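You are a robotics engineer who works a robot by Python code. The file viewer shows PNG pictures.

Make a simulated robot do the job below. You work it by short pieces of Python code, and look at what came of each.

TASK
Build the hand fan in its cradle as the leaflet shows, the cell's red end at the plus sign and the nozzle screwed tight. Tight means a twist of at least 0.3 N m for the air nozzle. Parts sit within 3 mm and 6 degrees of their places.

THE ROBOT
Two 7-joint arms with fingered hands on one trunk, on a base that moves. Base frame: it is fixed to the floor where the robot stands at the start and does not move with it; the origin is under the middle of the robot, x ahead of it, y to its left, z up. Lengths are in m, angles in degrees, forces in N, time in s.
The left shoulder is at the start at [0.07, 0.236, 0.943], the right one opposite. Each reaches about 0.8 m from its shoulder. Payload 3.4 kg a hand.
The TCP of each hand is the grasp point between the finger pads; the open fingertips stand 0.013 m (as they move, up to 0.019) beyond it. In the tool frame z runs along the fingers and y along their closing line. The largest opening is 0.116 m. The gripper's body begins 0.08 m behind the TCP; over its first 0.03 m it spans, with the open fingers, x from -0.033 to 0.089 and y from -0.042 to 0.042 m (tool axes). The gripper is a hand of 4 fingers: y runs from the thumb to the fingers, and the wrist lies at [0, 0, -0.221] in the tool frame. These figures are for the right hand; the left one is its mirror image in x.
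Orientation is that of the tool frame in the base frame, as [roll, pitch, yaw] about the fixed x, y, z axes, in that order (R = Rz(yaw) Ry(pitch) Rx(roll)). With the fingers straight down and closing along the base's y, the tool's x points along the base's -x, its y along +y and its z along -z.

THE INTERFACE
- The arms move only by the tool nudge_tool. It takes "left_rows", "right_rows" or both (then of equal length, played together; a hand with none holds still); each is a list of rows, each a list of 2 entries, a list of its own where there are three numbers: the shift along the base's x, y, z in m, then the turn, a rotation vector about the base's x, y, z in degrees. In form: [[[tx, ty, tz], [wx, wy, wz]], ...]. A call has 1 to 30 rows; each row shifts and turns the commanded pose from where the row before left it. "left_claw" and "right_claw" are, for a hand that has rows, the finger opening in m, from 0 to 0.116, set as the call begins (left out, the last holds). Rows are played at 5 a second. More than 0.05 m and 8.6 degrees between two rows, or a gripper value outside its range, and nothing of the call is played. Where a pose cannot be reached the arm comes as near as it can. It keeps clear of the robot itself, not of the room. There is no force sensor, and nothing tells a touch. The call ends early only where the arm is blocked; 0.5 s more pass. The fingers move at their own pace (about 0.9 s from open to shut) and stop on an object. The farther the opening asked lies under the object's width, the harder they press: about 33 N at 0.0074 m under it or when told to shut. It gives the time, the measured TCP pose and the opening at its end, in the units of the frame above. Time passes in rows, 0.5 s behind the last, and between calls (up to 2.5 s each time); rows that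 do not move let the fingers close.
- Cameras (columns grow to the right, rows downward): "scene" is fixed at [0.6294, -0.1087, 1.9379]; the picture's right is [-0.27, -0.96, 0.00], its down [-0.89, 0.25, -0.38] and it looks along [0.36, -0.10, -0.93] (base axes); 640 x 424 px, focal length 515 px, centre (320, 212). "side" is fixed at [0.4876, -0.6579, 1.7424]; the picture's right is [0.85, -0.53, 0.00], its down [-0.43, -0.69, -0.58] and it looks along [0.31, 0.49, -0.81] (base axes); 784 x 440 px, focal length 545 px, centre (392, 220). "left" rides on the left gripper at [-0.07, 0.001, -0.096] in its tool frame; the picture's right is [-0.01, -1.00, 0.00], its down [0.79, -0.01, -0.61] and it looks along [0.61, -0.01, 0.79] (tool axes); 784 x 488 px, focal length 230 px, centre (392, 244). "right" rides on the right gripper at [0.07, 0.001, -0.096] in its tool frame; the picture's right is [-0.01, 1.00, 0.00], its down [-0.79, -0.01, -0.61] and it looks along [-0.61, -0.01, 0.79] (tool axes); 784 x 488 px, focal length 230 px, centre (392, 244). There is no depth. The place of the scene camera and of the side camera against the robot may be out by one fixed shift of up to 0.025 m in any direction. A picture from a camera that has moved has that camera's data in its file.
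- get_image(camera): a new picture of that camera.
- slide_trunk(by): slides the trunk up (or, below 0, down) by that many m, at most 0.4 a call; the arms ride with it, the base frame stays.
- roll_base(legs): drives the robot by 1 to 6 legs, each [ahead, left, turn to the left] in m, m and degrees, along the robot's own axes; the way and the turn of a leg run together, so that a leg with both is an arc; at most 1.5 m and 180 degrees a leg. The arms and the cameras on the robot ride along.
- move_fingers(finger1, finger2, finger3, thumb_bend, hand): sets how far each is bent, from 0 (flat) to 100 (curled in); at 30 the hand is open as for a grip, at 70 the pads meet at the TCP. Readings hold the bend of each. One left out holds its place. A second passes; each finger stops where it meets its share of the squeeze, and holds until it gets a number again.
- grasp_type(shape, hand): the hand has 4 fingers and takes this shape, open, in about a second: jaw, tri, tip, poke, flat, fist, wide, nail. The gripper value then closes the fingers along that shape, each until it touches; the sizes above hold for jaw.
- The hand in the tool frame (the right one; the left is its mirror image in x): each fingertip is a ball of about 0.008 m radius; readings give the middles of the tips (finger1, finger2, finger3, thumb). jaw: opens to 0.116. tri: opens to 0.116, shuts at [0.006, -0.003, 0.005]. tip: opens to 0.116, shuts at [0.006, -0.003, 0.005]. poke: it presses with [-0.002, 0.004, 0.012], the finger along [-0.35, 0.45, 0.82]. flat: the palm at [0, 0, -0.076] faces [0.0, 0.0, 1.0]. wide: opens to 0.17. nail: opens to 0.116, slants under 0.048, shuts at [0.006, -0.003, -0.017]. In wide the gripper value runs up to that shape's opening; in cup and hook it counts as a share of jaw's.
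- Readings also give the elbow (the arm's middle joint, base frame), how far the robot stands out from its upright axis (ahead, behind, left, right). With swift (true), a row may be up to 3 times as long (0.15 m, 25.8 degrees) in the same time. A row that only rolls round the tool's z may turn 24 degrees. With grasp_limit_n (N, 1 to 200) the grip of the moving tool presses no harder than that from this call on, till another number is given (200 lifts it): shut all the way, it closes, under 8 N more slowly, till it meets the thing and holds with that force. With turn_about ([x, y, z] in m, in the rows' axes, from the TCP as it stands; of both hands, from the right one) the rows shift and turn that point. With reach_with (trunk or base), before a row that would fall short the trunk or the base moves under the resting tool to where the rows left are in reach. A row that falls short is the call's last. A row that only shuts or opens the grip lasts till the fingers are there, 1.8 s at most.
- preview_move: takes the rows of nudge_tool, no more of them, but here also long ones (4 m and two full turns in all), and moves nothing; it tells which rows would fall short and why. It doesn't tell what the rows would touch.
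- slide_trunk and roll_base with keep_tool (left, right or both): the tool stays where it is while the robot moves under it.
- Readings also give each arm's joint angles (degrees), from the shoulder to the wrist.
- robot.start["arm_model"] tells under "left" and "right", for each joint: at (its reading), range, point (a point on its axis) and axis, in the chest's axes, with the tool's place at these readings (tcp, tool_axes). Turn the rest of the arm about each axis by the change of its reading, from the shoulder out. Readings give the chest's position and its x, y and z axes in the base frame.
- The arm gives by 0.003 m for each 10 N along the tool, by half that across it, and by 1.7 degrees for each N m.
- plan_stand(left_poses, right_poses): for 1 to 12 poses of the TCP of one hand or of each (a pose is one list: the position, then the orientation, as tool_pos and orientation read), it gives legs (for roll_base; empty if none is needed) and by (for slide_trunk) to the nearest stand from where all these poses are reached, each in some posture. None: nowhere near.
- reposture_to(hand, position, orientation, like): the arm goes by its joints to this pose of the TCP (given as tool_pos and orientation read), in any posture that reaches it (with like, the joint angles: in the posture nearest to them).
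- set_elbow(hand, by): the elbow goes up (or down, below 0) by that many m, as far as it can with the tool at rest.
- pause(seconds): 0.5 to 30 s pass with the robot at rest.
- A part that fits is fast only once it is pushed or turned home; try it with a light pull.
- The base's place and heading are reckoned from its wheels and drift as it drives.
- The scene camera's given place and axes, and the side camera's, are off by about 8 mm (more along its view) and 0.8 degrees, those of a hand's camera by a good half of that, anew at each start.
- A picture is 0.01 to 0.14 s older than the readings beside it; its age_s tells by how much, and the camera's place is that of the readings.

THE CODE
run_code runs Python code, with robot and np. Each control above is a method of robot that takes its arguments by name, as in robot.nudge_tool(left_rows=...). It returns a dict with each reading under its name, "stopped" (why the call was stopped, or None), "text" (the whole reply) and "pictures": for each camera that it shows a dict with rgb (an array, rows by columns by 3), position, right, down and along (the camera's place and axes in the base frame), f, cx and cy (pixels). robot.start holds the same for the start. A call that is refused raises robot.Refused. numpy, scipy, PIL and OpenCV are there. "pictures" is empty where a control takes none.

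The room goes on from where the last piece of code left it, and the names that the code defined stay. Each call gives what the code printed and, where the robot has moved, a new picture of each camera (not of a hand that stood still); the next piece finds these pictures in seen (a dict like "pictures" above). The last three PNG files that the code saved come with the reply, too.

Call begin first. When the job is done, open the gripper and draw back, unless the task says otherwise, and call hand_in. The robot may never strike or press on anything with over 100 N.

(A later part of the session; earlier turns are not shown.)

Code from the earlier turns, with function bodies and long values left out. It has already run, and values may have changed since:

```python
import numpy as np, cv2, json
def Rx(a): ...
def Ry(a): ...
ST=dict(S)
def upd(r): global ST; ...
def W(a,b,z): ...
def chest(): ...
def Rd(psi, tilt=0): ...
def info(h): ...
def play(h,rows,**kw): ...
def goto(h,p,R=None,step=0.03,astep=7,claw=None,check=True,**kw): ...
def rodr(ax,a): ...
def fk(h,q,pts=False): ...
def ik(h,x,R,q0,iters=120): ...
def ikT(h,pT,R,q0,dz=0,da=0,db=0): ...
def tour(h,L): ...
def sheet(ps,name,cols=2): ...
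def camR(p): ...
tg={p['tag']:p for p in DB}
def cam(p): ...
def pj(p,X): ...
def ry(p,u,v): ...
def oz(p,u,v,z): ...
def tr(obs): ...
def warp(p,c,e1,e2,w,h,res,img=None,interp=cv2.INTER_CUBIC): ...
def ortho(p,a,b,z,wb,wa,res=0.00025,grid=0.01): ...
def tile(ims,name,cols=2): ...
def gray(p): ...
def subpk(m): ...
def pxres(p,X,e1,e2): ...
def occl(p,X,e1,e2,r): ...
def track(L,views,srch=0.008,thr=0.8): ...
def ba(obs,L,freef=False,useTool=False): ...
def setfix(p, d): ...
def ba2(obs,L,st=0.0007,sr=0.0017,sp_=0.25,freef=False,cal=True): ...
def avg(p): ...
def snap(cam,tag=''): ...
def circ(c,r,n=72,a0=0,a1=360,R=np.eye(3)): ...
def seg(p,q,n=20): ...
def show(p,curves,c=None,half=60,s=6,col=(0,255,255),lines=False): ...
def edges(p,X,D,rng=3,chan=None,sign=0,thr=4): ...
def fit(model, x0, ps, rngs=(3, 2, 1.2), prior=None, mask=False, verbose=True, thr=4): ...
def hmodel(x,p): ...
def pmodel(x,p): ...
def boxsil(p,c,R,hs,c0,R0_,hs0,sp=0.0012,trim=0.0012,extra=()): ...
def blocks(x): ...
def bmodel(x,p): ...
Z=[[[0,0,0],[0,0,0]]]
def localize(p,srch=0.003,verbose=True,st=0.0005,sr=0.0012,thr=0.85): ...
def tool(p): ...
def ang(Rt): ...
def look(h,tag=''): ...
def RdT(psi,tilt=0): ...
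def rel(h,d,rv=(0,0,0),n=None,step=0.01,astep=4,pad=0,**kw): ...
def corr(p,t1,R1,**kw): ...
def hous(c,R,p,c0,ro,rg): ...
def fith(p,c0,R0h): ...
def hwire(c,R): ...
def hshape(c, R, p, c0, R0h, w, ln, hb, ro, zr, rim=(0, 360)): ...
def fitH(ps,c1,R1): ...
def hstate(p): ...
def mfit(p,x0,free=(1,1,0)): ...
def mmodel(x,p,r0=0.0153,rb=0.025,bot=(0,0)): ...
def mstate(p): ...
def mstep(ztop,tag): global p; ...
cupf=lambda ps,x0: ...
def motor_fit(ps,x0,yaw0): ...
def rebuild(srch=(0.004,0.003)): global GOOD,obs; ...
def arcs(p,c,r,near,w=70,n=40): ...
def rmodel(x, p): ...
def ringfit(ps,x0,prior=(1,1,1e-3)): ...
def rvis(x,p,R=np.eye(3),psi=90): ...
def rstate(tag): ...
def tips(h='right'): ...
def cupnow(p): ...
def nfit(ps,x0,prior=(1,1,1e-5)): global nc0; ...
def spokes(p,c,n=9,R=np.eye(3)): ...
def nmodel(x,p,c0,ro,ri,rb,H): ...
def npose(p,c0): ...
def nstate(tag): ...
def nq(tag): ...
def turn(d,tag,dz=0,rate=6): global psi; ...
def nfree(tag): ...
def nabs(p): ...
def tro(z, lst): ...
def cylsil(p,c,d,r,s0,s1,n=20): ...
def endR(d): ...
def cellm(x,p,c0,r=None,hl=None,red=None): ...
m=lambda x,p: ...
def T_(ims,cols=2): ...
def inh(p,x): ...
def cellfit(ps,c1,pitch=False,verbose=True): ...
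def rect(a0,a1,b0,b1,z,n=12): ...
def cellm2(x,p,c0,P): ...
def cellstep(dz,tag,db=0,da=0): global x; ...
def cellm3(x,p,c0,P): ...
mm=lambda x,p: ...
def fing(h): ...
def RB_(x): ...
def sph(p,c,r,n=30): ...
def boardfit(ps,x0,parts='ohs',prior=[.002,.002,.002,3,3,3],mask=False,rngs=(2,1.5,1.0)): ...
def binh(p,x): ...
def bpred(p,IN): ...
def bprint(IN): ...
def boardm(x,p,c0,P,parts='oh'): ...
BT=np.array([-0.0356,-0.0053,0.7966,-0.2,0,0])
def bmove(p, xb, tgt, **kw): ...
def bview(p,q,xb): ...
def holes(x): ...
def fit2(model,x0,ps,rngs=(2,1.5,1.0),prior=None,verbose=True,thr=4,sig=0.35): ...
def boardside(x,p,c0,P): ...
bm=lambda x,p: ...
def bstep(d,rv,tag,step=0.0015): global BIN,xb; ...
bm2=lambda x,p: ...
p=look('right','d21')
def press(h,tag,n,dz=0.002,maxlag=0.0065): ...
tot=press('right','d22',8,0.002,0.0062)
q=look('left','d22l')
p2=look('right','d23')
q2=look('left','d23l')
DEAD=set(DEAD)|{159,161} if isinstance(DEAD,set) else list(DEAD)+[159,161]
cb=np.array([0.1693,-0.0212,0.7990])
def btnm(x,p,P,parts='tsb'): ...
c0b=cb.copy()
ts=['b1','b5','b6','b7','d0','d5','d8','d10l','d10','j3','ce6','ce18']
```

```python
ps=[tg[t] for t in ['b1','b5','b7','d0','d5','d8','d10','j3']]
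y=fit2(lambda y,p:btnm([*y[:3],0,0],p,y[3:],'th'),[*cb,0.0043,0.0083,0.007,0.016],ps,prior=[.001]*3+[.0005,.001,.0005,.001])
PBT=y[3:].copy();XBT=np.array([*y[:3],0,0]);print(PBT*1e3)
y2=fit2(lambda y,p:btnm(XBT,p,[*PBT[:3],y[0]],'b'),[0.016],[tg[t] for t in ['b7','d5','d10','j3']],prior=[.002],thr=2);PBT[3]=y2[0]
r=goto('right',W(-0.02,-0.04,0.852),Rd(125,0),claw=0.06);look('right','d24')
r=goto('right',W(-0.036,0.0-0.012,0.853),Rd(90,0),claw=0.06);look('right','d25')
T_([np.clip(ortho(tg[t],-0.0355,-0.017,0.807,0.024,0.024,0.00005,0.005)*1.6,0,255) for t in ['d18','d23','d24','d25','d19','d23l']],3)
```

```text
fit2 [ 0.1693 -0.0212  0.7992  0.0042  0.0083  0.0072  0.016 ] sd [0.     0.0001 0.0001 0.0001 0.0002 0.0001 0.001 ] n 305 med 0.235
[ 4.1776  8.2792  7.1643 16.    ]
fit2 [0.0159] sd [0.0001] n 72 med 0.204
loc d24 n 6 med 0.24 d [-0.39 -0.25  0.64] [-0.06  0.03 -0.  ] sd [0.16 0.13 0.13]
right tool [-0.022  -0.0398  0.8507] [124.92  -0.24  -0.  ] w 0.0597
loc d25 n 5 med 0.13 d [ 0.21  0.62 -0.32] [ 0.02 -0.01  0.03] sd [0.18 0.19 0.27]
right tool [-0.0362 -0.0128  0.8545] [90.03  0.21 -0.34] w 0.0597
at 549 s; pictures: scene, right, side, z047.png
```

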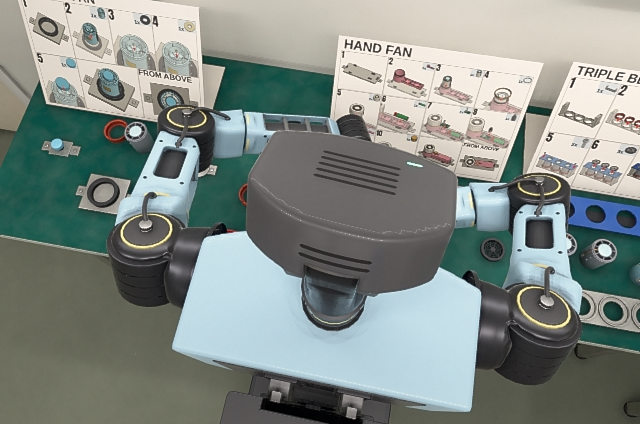

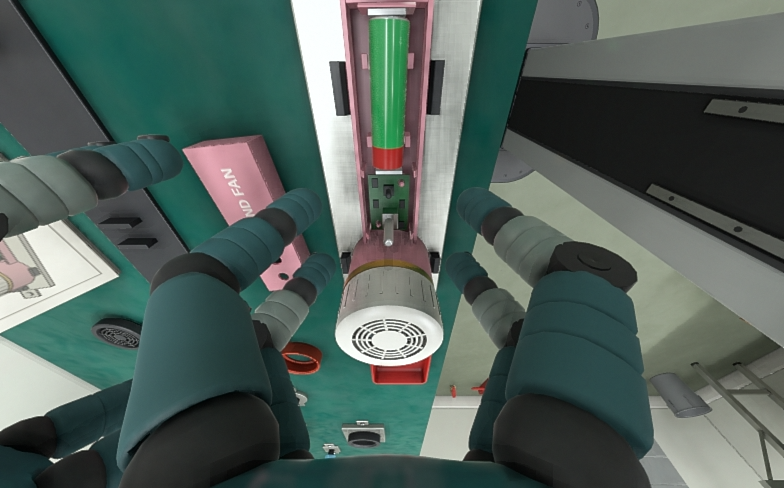

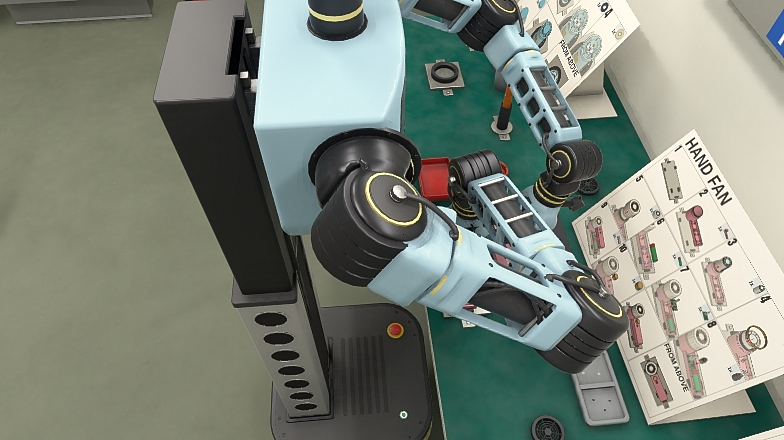

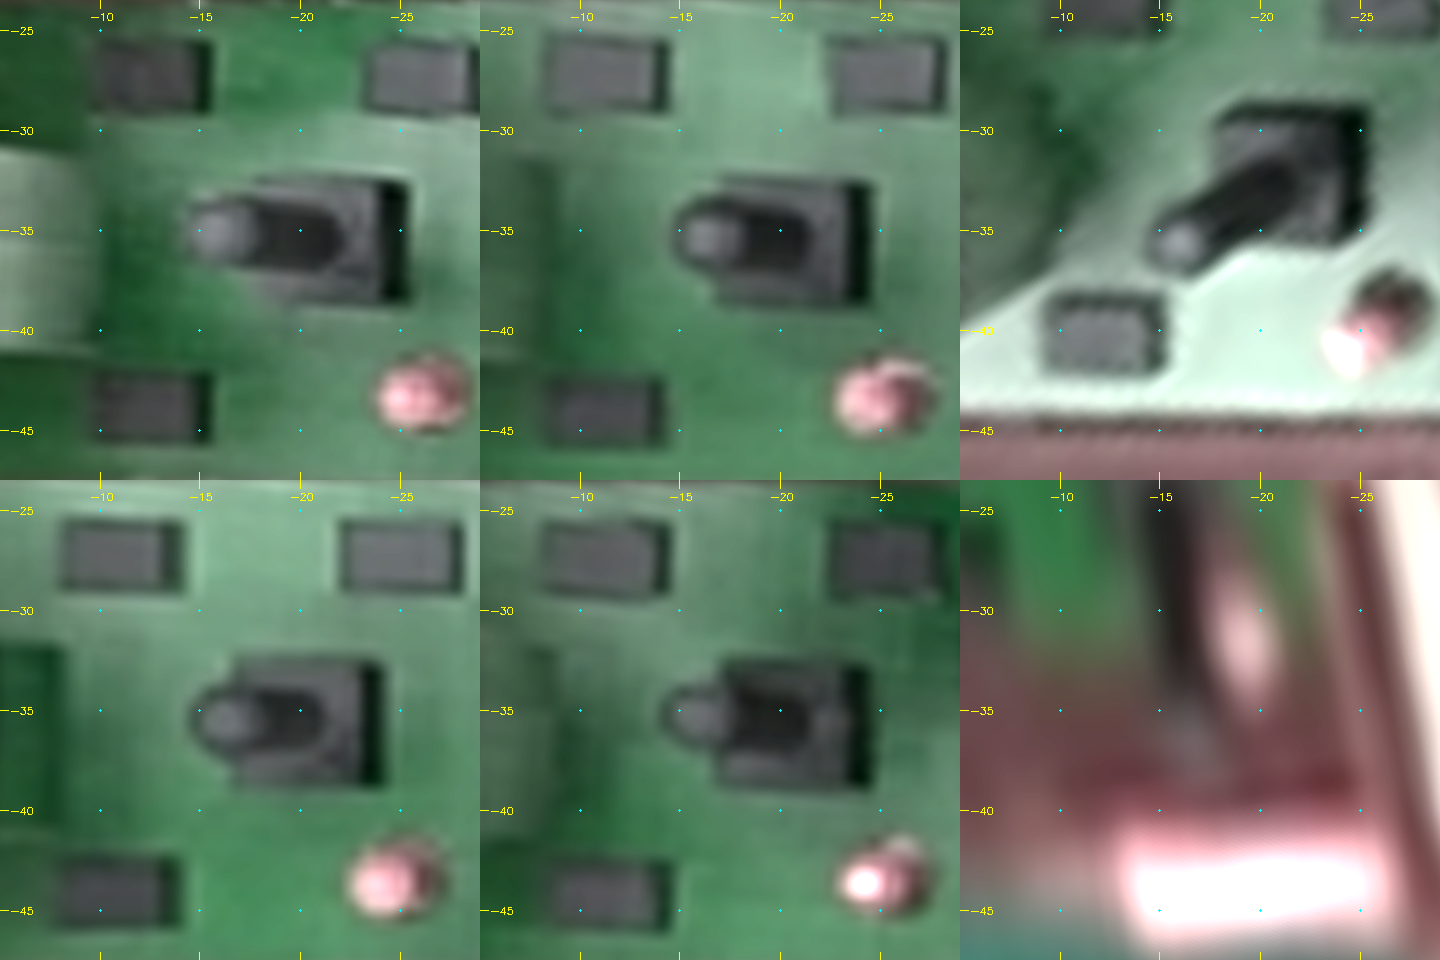

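```python
STEM=np.array([-0.0353,-0.0166,0.8076])
r=goto('left',W(0.07,0.07,0.88),Rd(25,-15));r=goto('left',W(0.05,0.16,0.90),Rd(45,-10));info('left')
r=goto('right',W(-0.02,-0.04,0.86),Rd(90,0),claw=0.045)
r=goto('right',W(0.169,-0.0396,0.84),Rd(90,0),step=0.02,grasp_limit_n=10);info('right')
r=upd(robot.move_fingers(finger2=60,finger3=60,hand='right'))
p=look('right','f0')
r=corr(p,[0.169,-0.0396,0.815],RdT(90),step=0.008,pad=1)
p=look('right','f1')
r=corr(p,[0.169,-0.0396,0.7990],RdT(90),step=0.004,pad=1)
p=look('right','f2');fing('right')
t,R=tool(p);balls=[t+R@np.array(v) for v in ST['right_fingertips']]
T_([show(p,btnm(XBT,p,PBT,'thb')+[sph(p,b,0.008) for b in balls],c=(388,250),half=(90,70),s=6)],1)
```

```text
left T [0.0501 0.1586 0.9011] rot zyx [45.2 10.5  0.2] w 0.0907 q [62.5, 58.7, -92.6, 120.9, -106.2, 72.0, 18.9] elbowT [-0.062  0.442  1.208]
right T [ 0.1698 -0.0397  0.8406] rot zyx [89.7  0.   0.1] w 0.0445 q [66.4, 14.2, -99.3, 76.1, -109.7, 70.6, 66.9] elbowT [ 0.029 -0.289  1.172]
loc f0 n 10 med 0.18 d [ 0.12  0.32 -0.49] [ 0.    0.02 -0.02] sd [0.1  0.07 0.05]
right tool [ 0.1699 -0.0389  0.8396] [89.64 -0.01  0.  ] w 0.0456
loc f1 n 7 med 0.11 d [ 0.24  0.16 -0.42] [ 0.03 -0.06  0.05] sd [0.18 0.07 0.07]
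right tool [ 0.169  -0.0386  0.8159] [90.09 -0.39 -0.06] w 0.0456
localize: too few 2
right tool [ 0.1692 -0.0408  0.7985] [90.1   0.13 -0.04] w 0.0456
right bend [55.0, 60.0, 60.0, 55.0] tips [[18.9, 30.1, 5.2], [-18.7, 23.0, 4.4], [-19.6, -22.4, 5.3], [18.8, -29.6, 5.3]] w 0.0456
at 560 s; pictures: scene, right, left, side, z048.png
```

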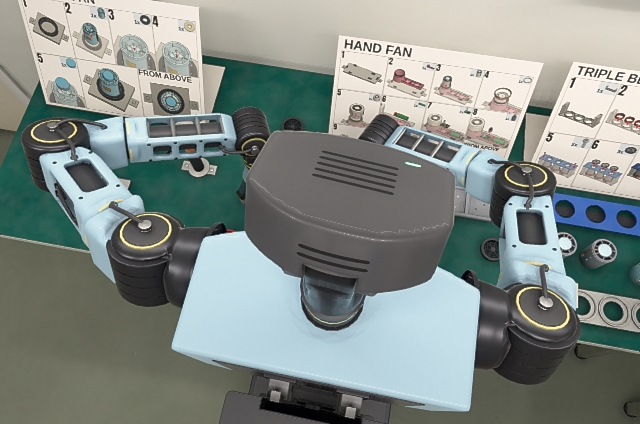

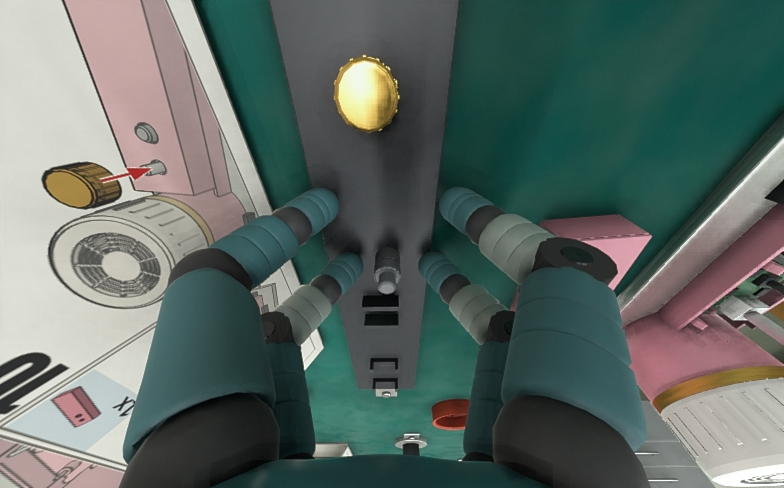

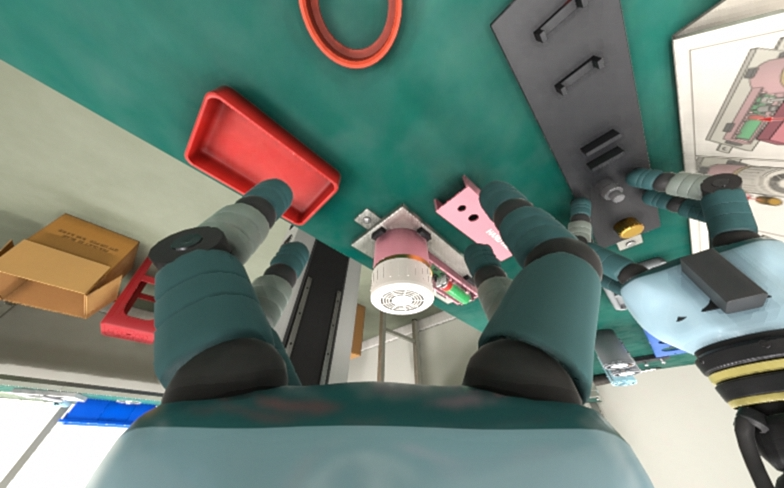

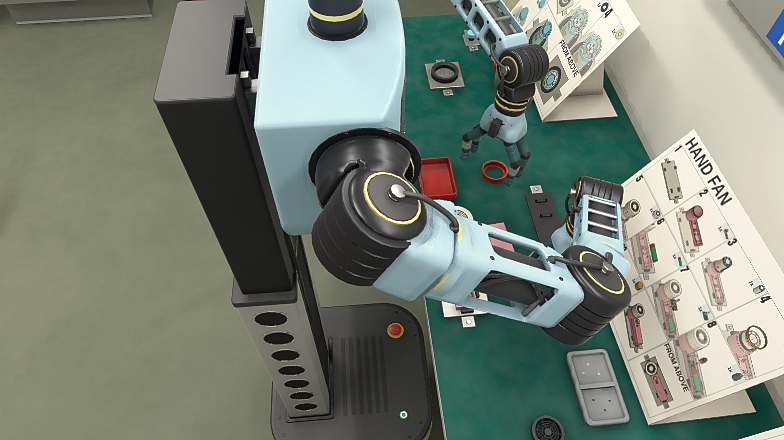

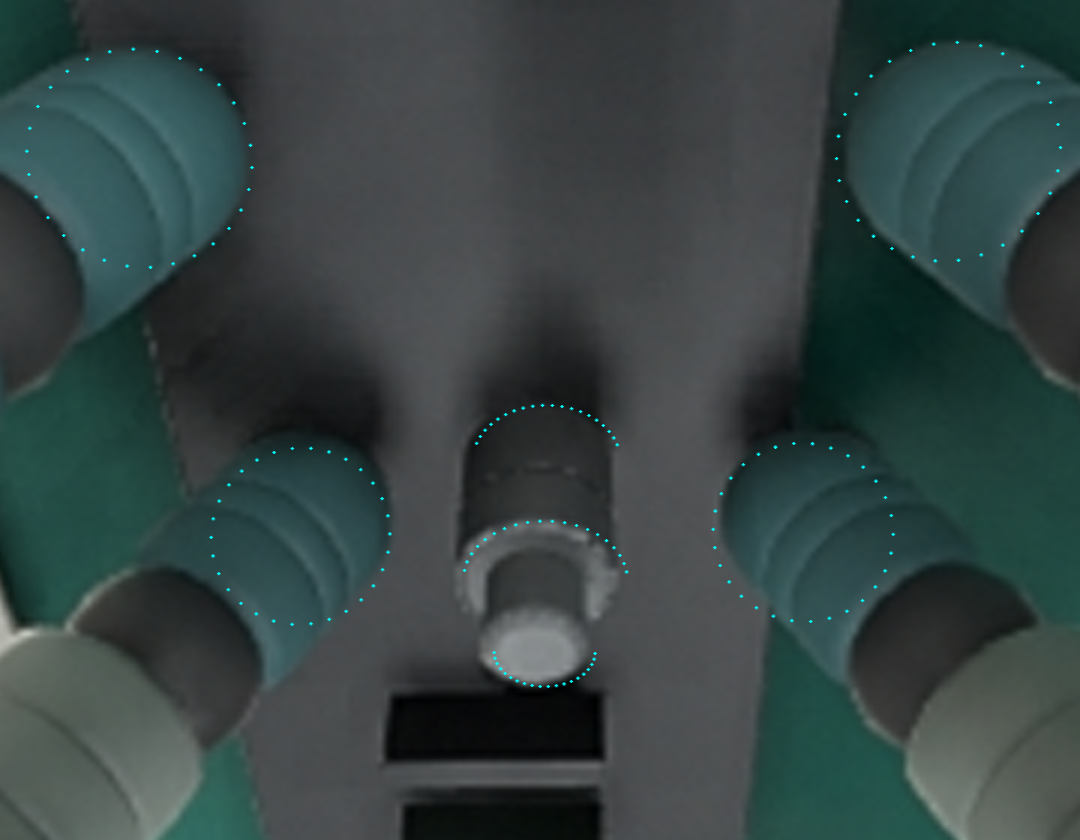

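```python
ck=np.array([0.1746,-0.1018,0.796])
ts=['f0','f1','b6','b7','b0','d10','d10l','ce6','ce18','ce6r','j3','f2']
T_([show(tg[t],[circ(ck,0.011,40),circ(ck-[0,0,0.013],0.011,40)],c=ck-[0,0,0.005],half=(45,45),s=4) for t in ts],4)
```

```text
at 560 s; pictures: z049.png
```

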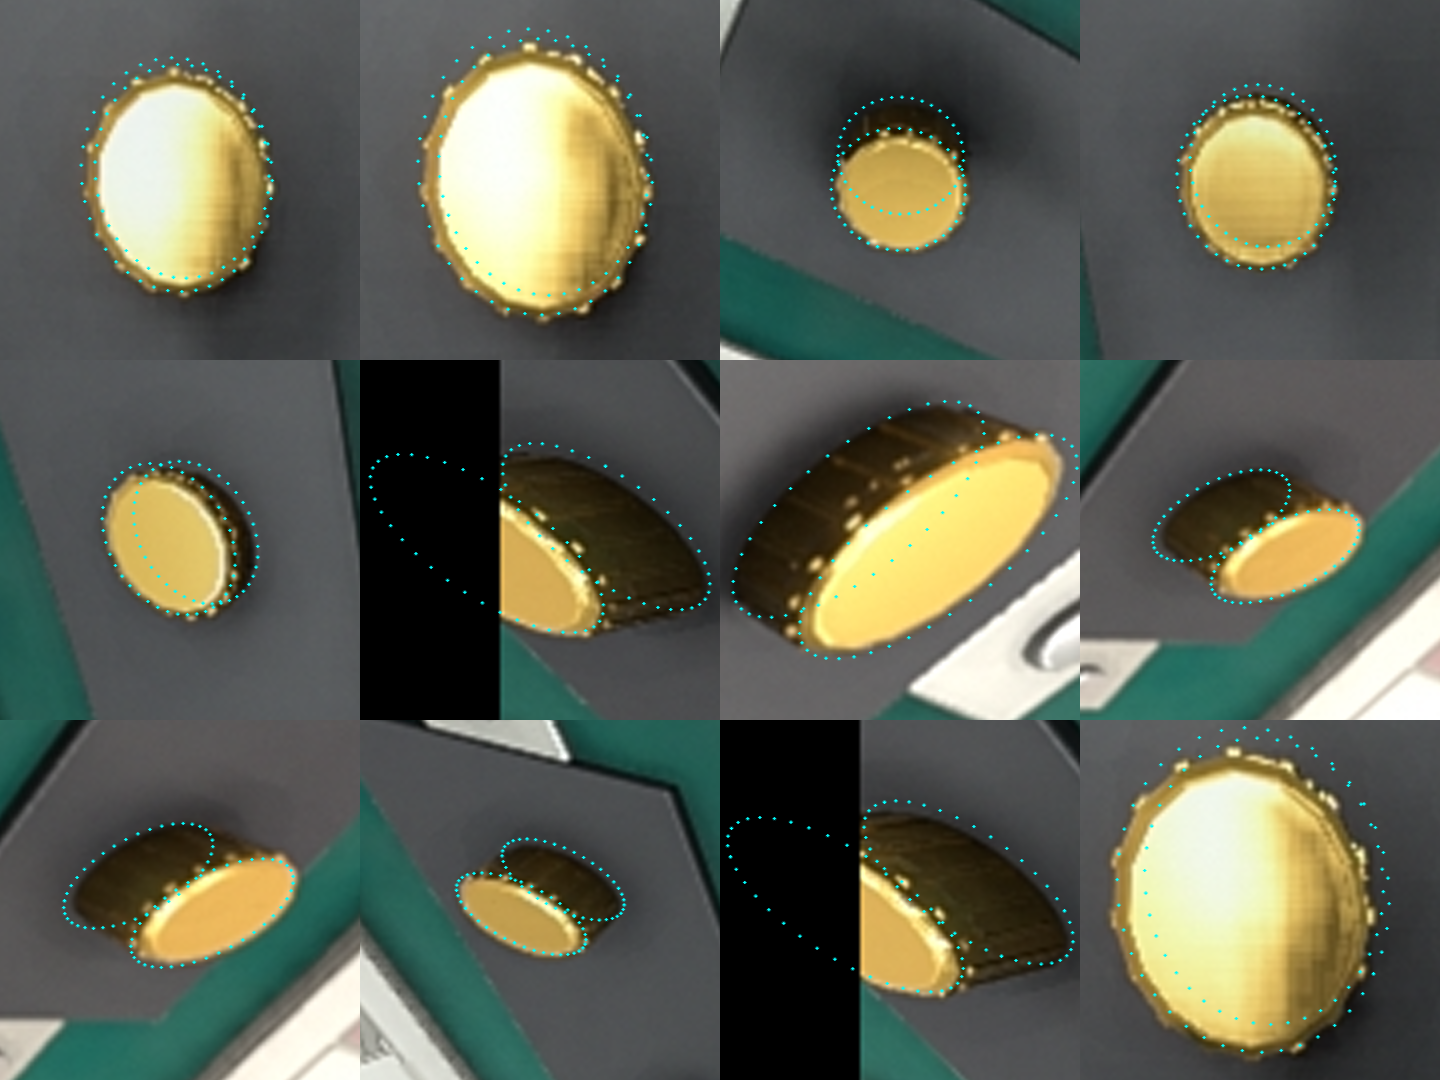

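```python
def knobm(x,p,P,parts='t'):
    r,h=P;c=np.array(x[:3]);R=Rx(x[3])@Ry(x[4]);d=R[:,2];out=[]
    o=cam(p)[0]-c0k;a=np.degrees(np.arctan2(o[1],o[0]))
    if 't' in parts: out.append(circ(c,r,48,R=R))
    if 'T' in parts: out.append(circ(c,r,24,a+180-80,a+180+80,R))
    if 'n' in parts: out.append(circ(c,r,24,a-70,a+70,R))
    if 's' in parts: out+=cylsil(p,c,d,r,-h+0.001,-0.001,8)
    if 'b' in parts: out.append(circ(c-d*h,r,24,a-70,a+70,R))
    return out
c0k=ck.copy()
y=fit2(lambda y,p:knobm([*y[:3],0,0],p,[y[3],0.012]),[0.1745,-0.1012,0.795,0.0103],[tg[t] for t in ['f0','f1','b6','b7','b0','ce6','ce18','ce6r']],prior=[.001,.001,.001,.001])
XK=np.array([*y[:3],0,0]);PK=[y[3],0.0118]
def relfit(p,show_=False):
    # shift of the world that makes knob+button fit -> tool correction
    m=lambda d,p:knobm(XK+[*d,0,0],p,PK)+btnm(XBT+[*d,0,0],p,PBT,'thb')
    d=fit2(m,[0,0,0],[p],(3,2,1.2),prior=[.002,.002,.002]);t,R=tool(p);print('tool',t-d);return t-d
relfit(tg['f1']);relfit(tg['f2'])
r=rel('right',[0.0014,0.0011,0],n=1,pad=1)
p=snap('right','f3');t3=relfit(p);fing('right')
T_([show(p,[],c=(388,255),half=(60,45),s=8)],1)
```

```text
fit2 [ 0.1748 -0.1016  0.7963  0.0101] sd [0.0001 0.0001 0.0001 0.    ] n 279 med 0.434
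fit2 [-0.0003 -0.0001 -0.0001] sd [0.0001 0.0001 0.0002] n 86 med 0.308
tool [ 0.1692 -0.0385  0.816 ]
fit2 [ 0.0009  0.0004 -0.0006] sd [0.0001 0.0001 0.0001] n 89 med 0.234
tool [ 0.1683 -0.0412  0.7991]
fit2 [0.0003 0.0004 0.0001] sd [0.0001 0.0001 0.0001] n 88 med 0.254
tool [ 0.1695 -0.0408  0.7994]
right bend [55.0, 60.0, 60.0, 55.0] tips [[18.9, 30.1, 5.2], [-18.7, 23.0, 4.4], [-19.6, -22.4, 5.3], [18.8, -29.6, 5.3]] w 0.0456
at 561 s; pictures: scene, side, z050.png
```

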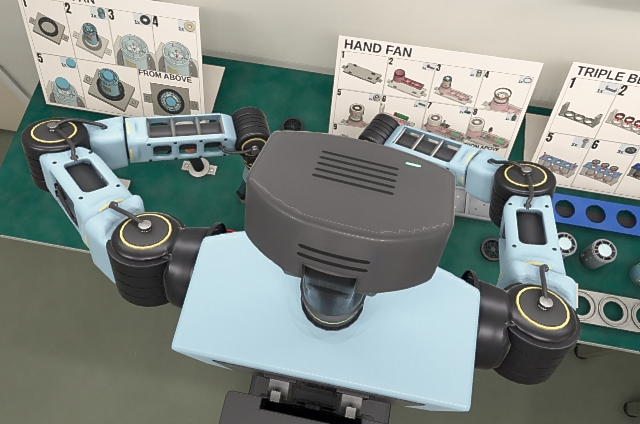

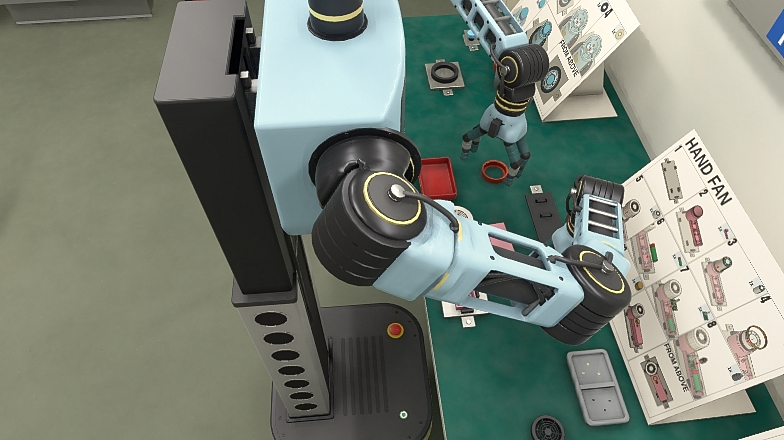

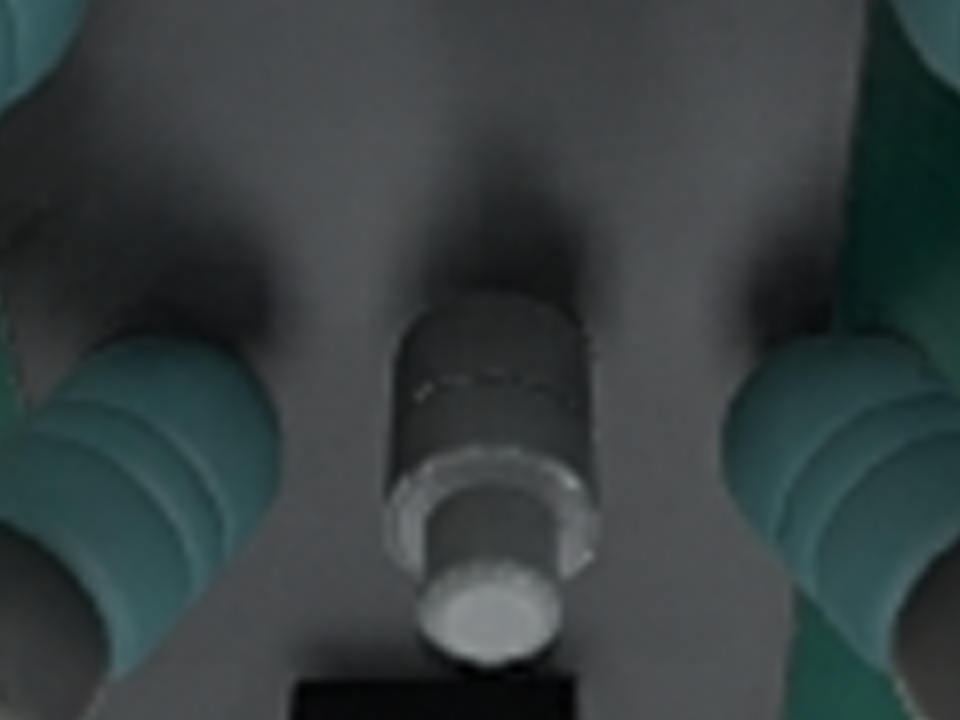

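```python
r=rel('right',[0.0004,0.0012,-0.0006],n=1,pad=1)
p=snap('right','f4');t4=relfit(p)
if abs(t4[1]+0.0396)<0.0009:
    r=upd(robot.move_fingers(finger2=76,finger3=76,hand='right'));r=upd(robot.pause(seconds=1.0));fing('right')
    p=snap('right','f5')
    T_([show(tg[t],[],c=(388,255),half=(45,45),s=8) for t in ['f4','f5']],2)
```

```text
fit2 [-0.0003 -0.      0.0006] sd [0.0001 0.0001 0.0001] n 96 med 0.279
tool [ 0.1705 -0.0386  0.7985]
at 561 s; pictures: scene, side
```

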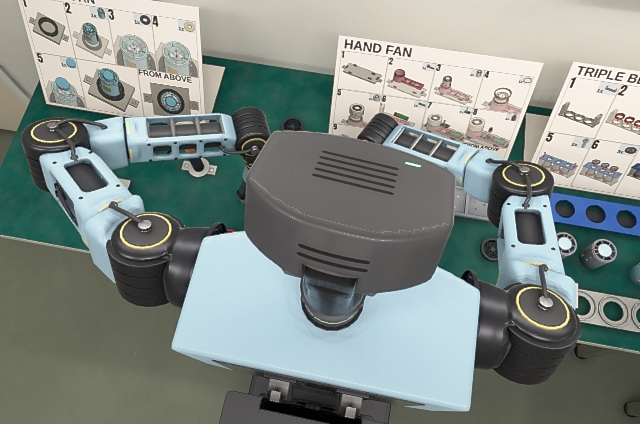

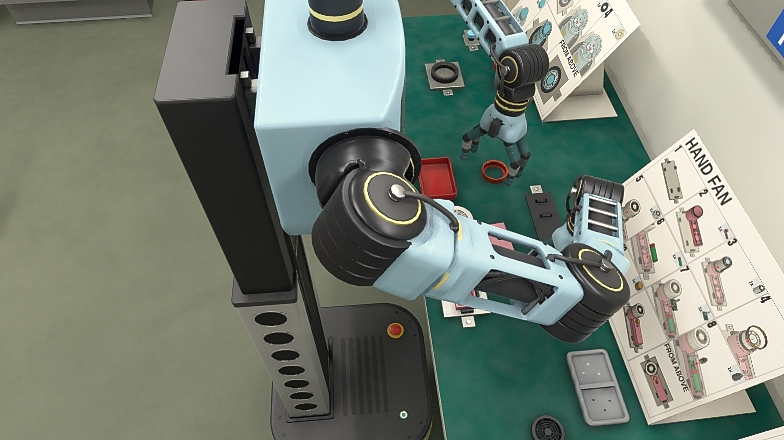

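```python
tgt=np.array([0.1699,-0.0396,0.7985]);t4_=t4
for i in range(6):
    e=tgt-t4_
    if abs(e[1])<0.0005 and abs(e[0])<0.0006 and abs(e[2])<0.0008: break
    r=rel('right',e*0.45,n=1,pad=1)
    p=snap('right','f4');t4_=relfit(p)
print(i,(tgt-t4_)*1e3)
if abs(t4_[1]+0.0396)<0.0008:
    r=upd(robot.move_fingers(finger2=76,finger3=76,hand='right'));r=upd(robot.pause(seconds=1.0));fing('right')
    p=snap('right','f5')
    T_([show(tg[t],[],c=(388,255),half=(45,45),s=8) for t in ['f4','f5']],2)
```

```text
fit2 [-0.0003 -0.      0.0007] sd [0.0001 0.0001 0.0001] n 88 med 0.302
tool [ 0.1705 -0.0386  0.7983]
fit2 [-0.0002  0.      0.0007] sd [0.0001 0.0001 0.0001] n 91 med 0.222
tool [ 0.1705 -0.0389  0.7986]
fit2 [-0.0003  0.0001 -0.    ] sd [0.0001 0.0001 0.0001] n 89 med 0.287
tool [ 0.1699 -0.0397  0.7981]
3 [-0.0088  0.0968  0.4015]
right bend [55.0, 67.0, 67.0, 55.0] tips [[18.9, 30.1, 5.2], [-19.1, 13.2, 2.9], [-19.3, -13.4, 1.4], [18.8, -29.6, 5.3]] w 0.0456
at 565 s; pictures: scene, side, z051.png
```

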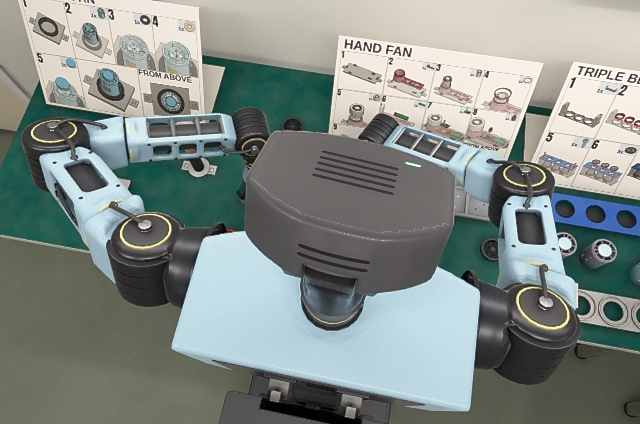

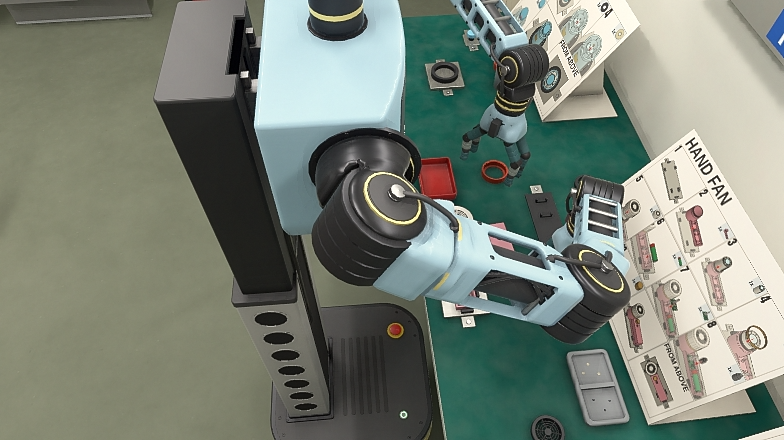

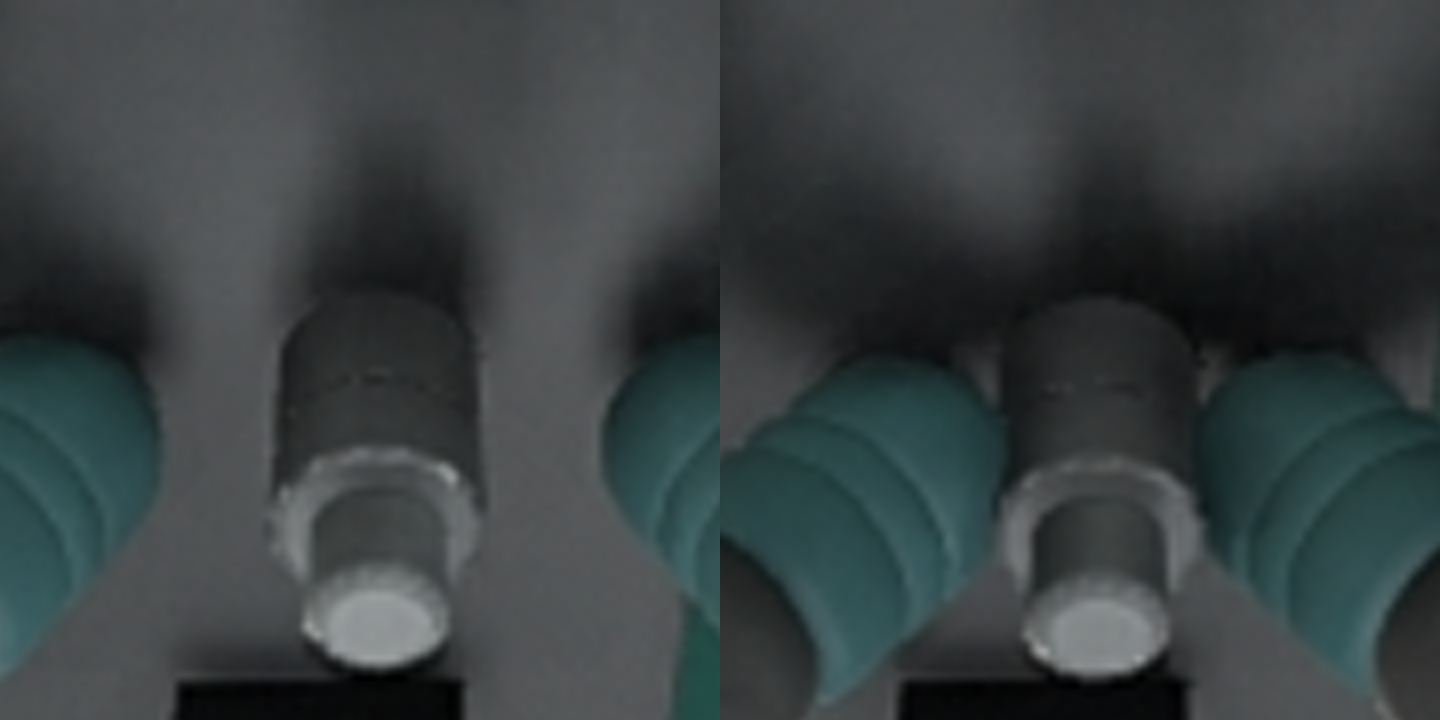

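```python
r=rel('right',[0,0,0.010],step=0.003);fing('right')
p=look('right','f6')
r=rel('right',[0,0,0.034],step=0.01)
for (a,b,z) in [(0.07,-0.04,0.845),(-0.0347,-0.035,0.845)]:
    r=goto('right',W(a,b,z),Rd(90,0),step=0.012);info('right')
    if r is None or r['stopped']: break
fing('right')
r=goto('left',W(0.07,0.07,0.88),Rd(25,-15));r=goto('left',W(0.068,-0.002,0.846),Rd(8,-18));info('left')
p=look('right','f7');q=look('left','f7l')
t,R=tool(p);c0b=t+R@[-0.0185,0.0006,-0.0018]
xt=np.array([*c0b,0,0])
T_([show(tg['f6'],[],c=(388,255),half=(30,45),s=8),show(p,btnm(xt,p,PBT,'thb'),c=(388,255),half=(30,45),s=8),np.clip(show(q,btnm(xt,q,PBT,'tsb'),c=c0b-[0,0,0.01],half=(25,22.5),s=16)*1.3,0,255)],3)
```

```text
right bend [55.0, 67.0, 67.0, 55.0] tips [[18.9, 30.1, 5.2], [-19.1, 13.2, 2.9], [-19.3, -13.4, 1.4], [18.8, -29.6, 5.3]] w 0.0456
loc f6 n 6 med 0.07 d [ 0.16  0.24 -0.26] [-0.07 -0.02 -0.01] sd [0.17 0.06 0.06]
right tool [ 0.17   -0.0414  0.8078] [90.05  0.22 -0.09] w 0.0456
right T [ 0.0692 -0.0377  0.8457] rot zyx [89.9 -0.3  0.5] w 0.0456 q [65.3, 21.5, -103.9, 100.4, -117.7, 72.9, 85.3] elbowT [ 0.022 -0.323  1.167]
right T [-0.0348 -0.0355  0.8445] rot zyx [90.   0.2 -0.4] w 0.0456 q [60.3, 22.0, -109.2, 116.7, -129.6, 78.4, 103.2] elbowT [ 0.004 -0.326  1.149]
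right bend [55.0, 67.0, 67.0, 55.0] tips [[18.9, 30.1, 5.2], [-19.1, 13.2, 2.9], [-19.3, -13.4, 1.4], [18.8, -29.6, 5.3]] w 0.0456
left T [ 0.0657 -0.0019  0.8452] rot zyx [ 7.7 17.9  0. ] w 0.0907 q [61.8, 17.2, -96.8, 84.7, -98.5, 76.8, -13.3] elbowT [0.023 0.275 1.155]
loc f7 n 8 med 0.16 d [-0.02  0.1   1.11] [-0.04  0.03  0.09] sd [0.11 0.14 0.1 ]
right tool [-0.035  -0.0362  0.845 ] [90.07  0.15 -0.33] w 0.0456
loc f7l n 7 med 0.09 d [ 0.05 -0.39 -0.07] [-0.07  0.01 -0.07] sd [0.15 0.18 0.15]
left tool [ 0.0664 -0.0016  0.8456] [ 7.66 17.81 -0.09] w 0.0907
at 575 s; pictures: scene, right, left, side, z052.png
```

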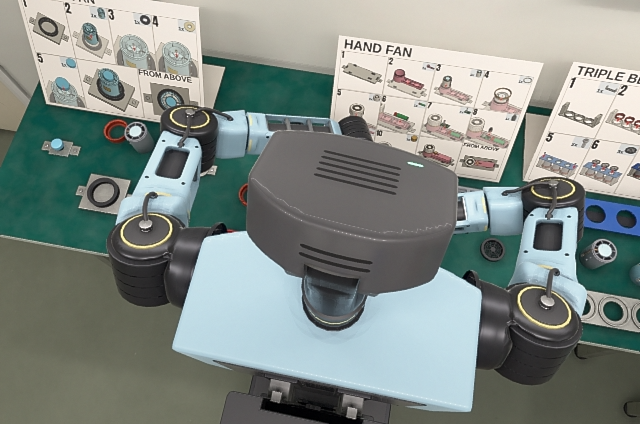

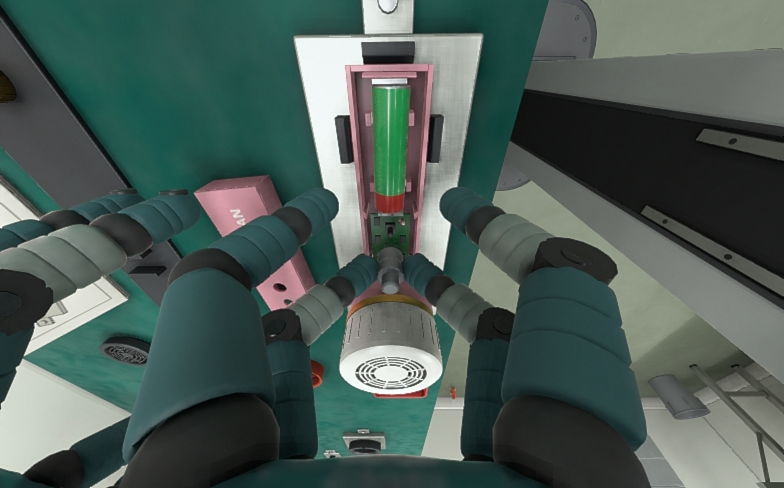

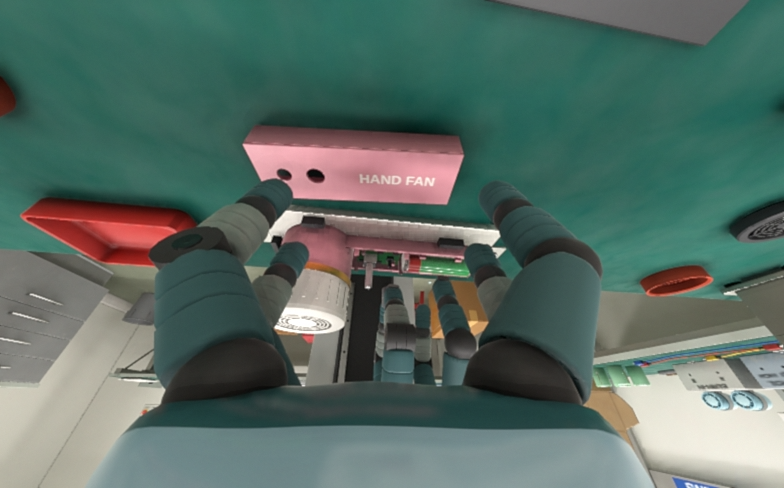

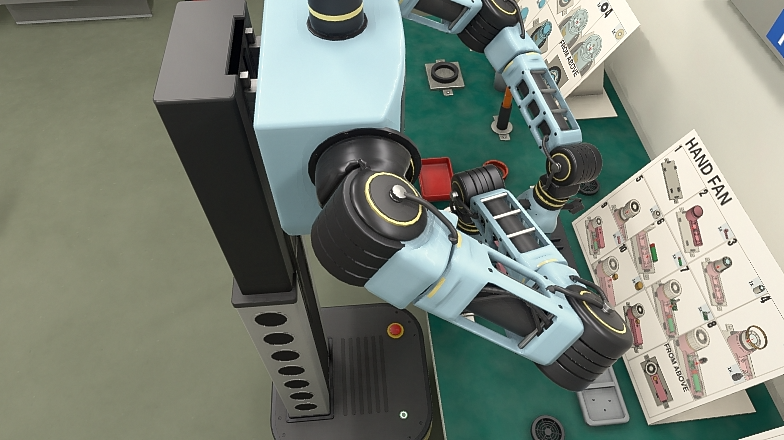

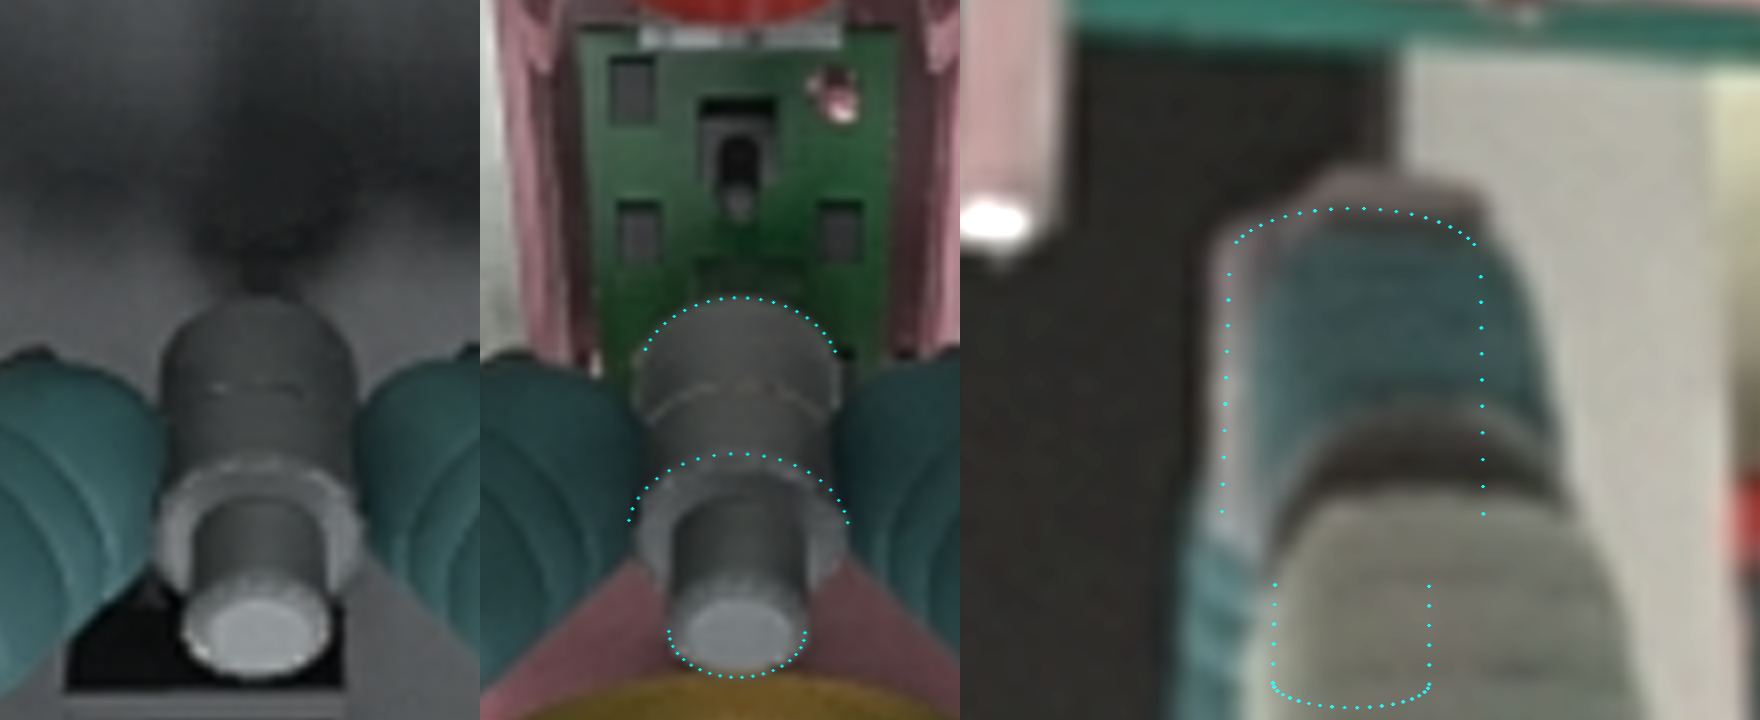

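```python
TIN=np.array([-0.0191,0.0006,-0.0012])
def btnpred(p):
    t,R=tool(p);return np.array([*(t+R@TIN),0,0])
p=tg['f7'];xt=btnpred(p)
r=corr(p,tool(p)[0]+(STEM+[0,0,0.004+0.0159]-xt[:3]),RdT(90),step=0.005,pad=1)
r=goto('left',W(0.075,0.03,0.85),Rd(20,-18));r=goto('left',W(0.07,0.056,0.846),Rd(35,-18));info('left')
p=look('right','f8');q=look('left','f8l');fing('right')
xt=btnpred(p);c0b=xt[:3].copy();print(xt)
stem=[circ(STEM,0.0018,12)]
T_([show(p,btnm(xt,p,PBT,'thb')+stem,c=(388,255),half=(45,45),s=8),np.clip(show(q,btnm(xt,q,PBT,'tsb')+stem,c=c0b-[0,0,0.01],half=(25,22.5),s=16)*1.3,0,255)],2)
```

```text
left T [0.0701 0.0572 0.8462] rot zyx [35.  18.2  0.2] w 0.0907 q [59.1, 34.2, -93.9, 96.7, -100.3, 69.6, 7.3] elbowT [-0.006  0.355  1.16 ]
loc f8 n 5 med 0.23 d [-0.39 -0.1  -0.13] [ 0.02 -0.06  0.  ] sd [0.11 0.13 0.1 ]
right tool [-0.0349 -0.0355  0.8258] [90.07  0.29  0.24] w 0.0456
loc f8l n 13 med 0.13 d [ 0.48  0.84 -0.07] [-0.02 -0.09  0.01] sd [0.15 0.09 0.16]
left tool [0.0705 0.058  0.8453] [34.95 18.04  0.08] w 0.0907
right bend [55.0, 67.0, 67.0, 55.0] tips [[18.9, 30.1, 5.2], [-19.1, 13.2, 2.9], [-19.3, -13.4, 1.4], [18.8, -29.6, 5.3]] w 0.0456
[-0.0355 -0.0164  0.8269  0.      0.    ]
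at 578 s; pictures: scene, right, left, side, z053.png
```

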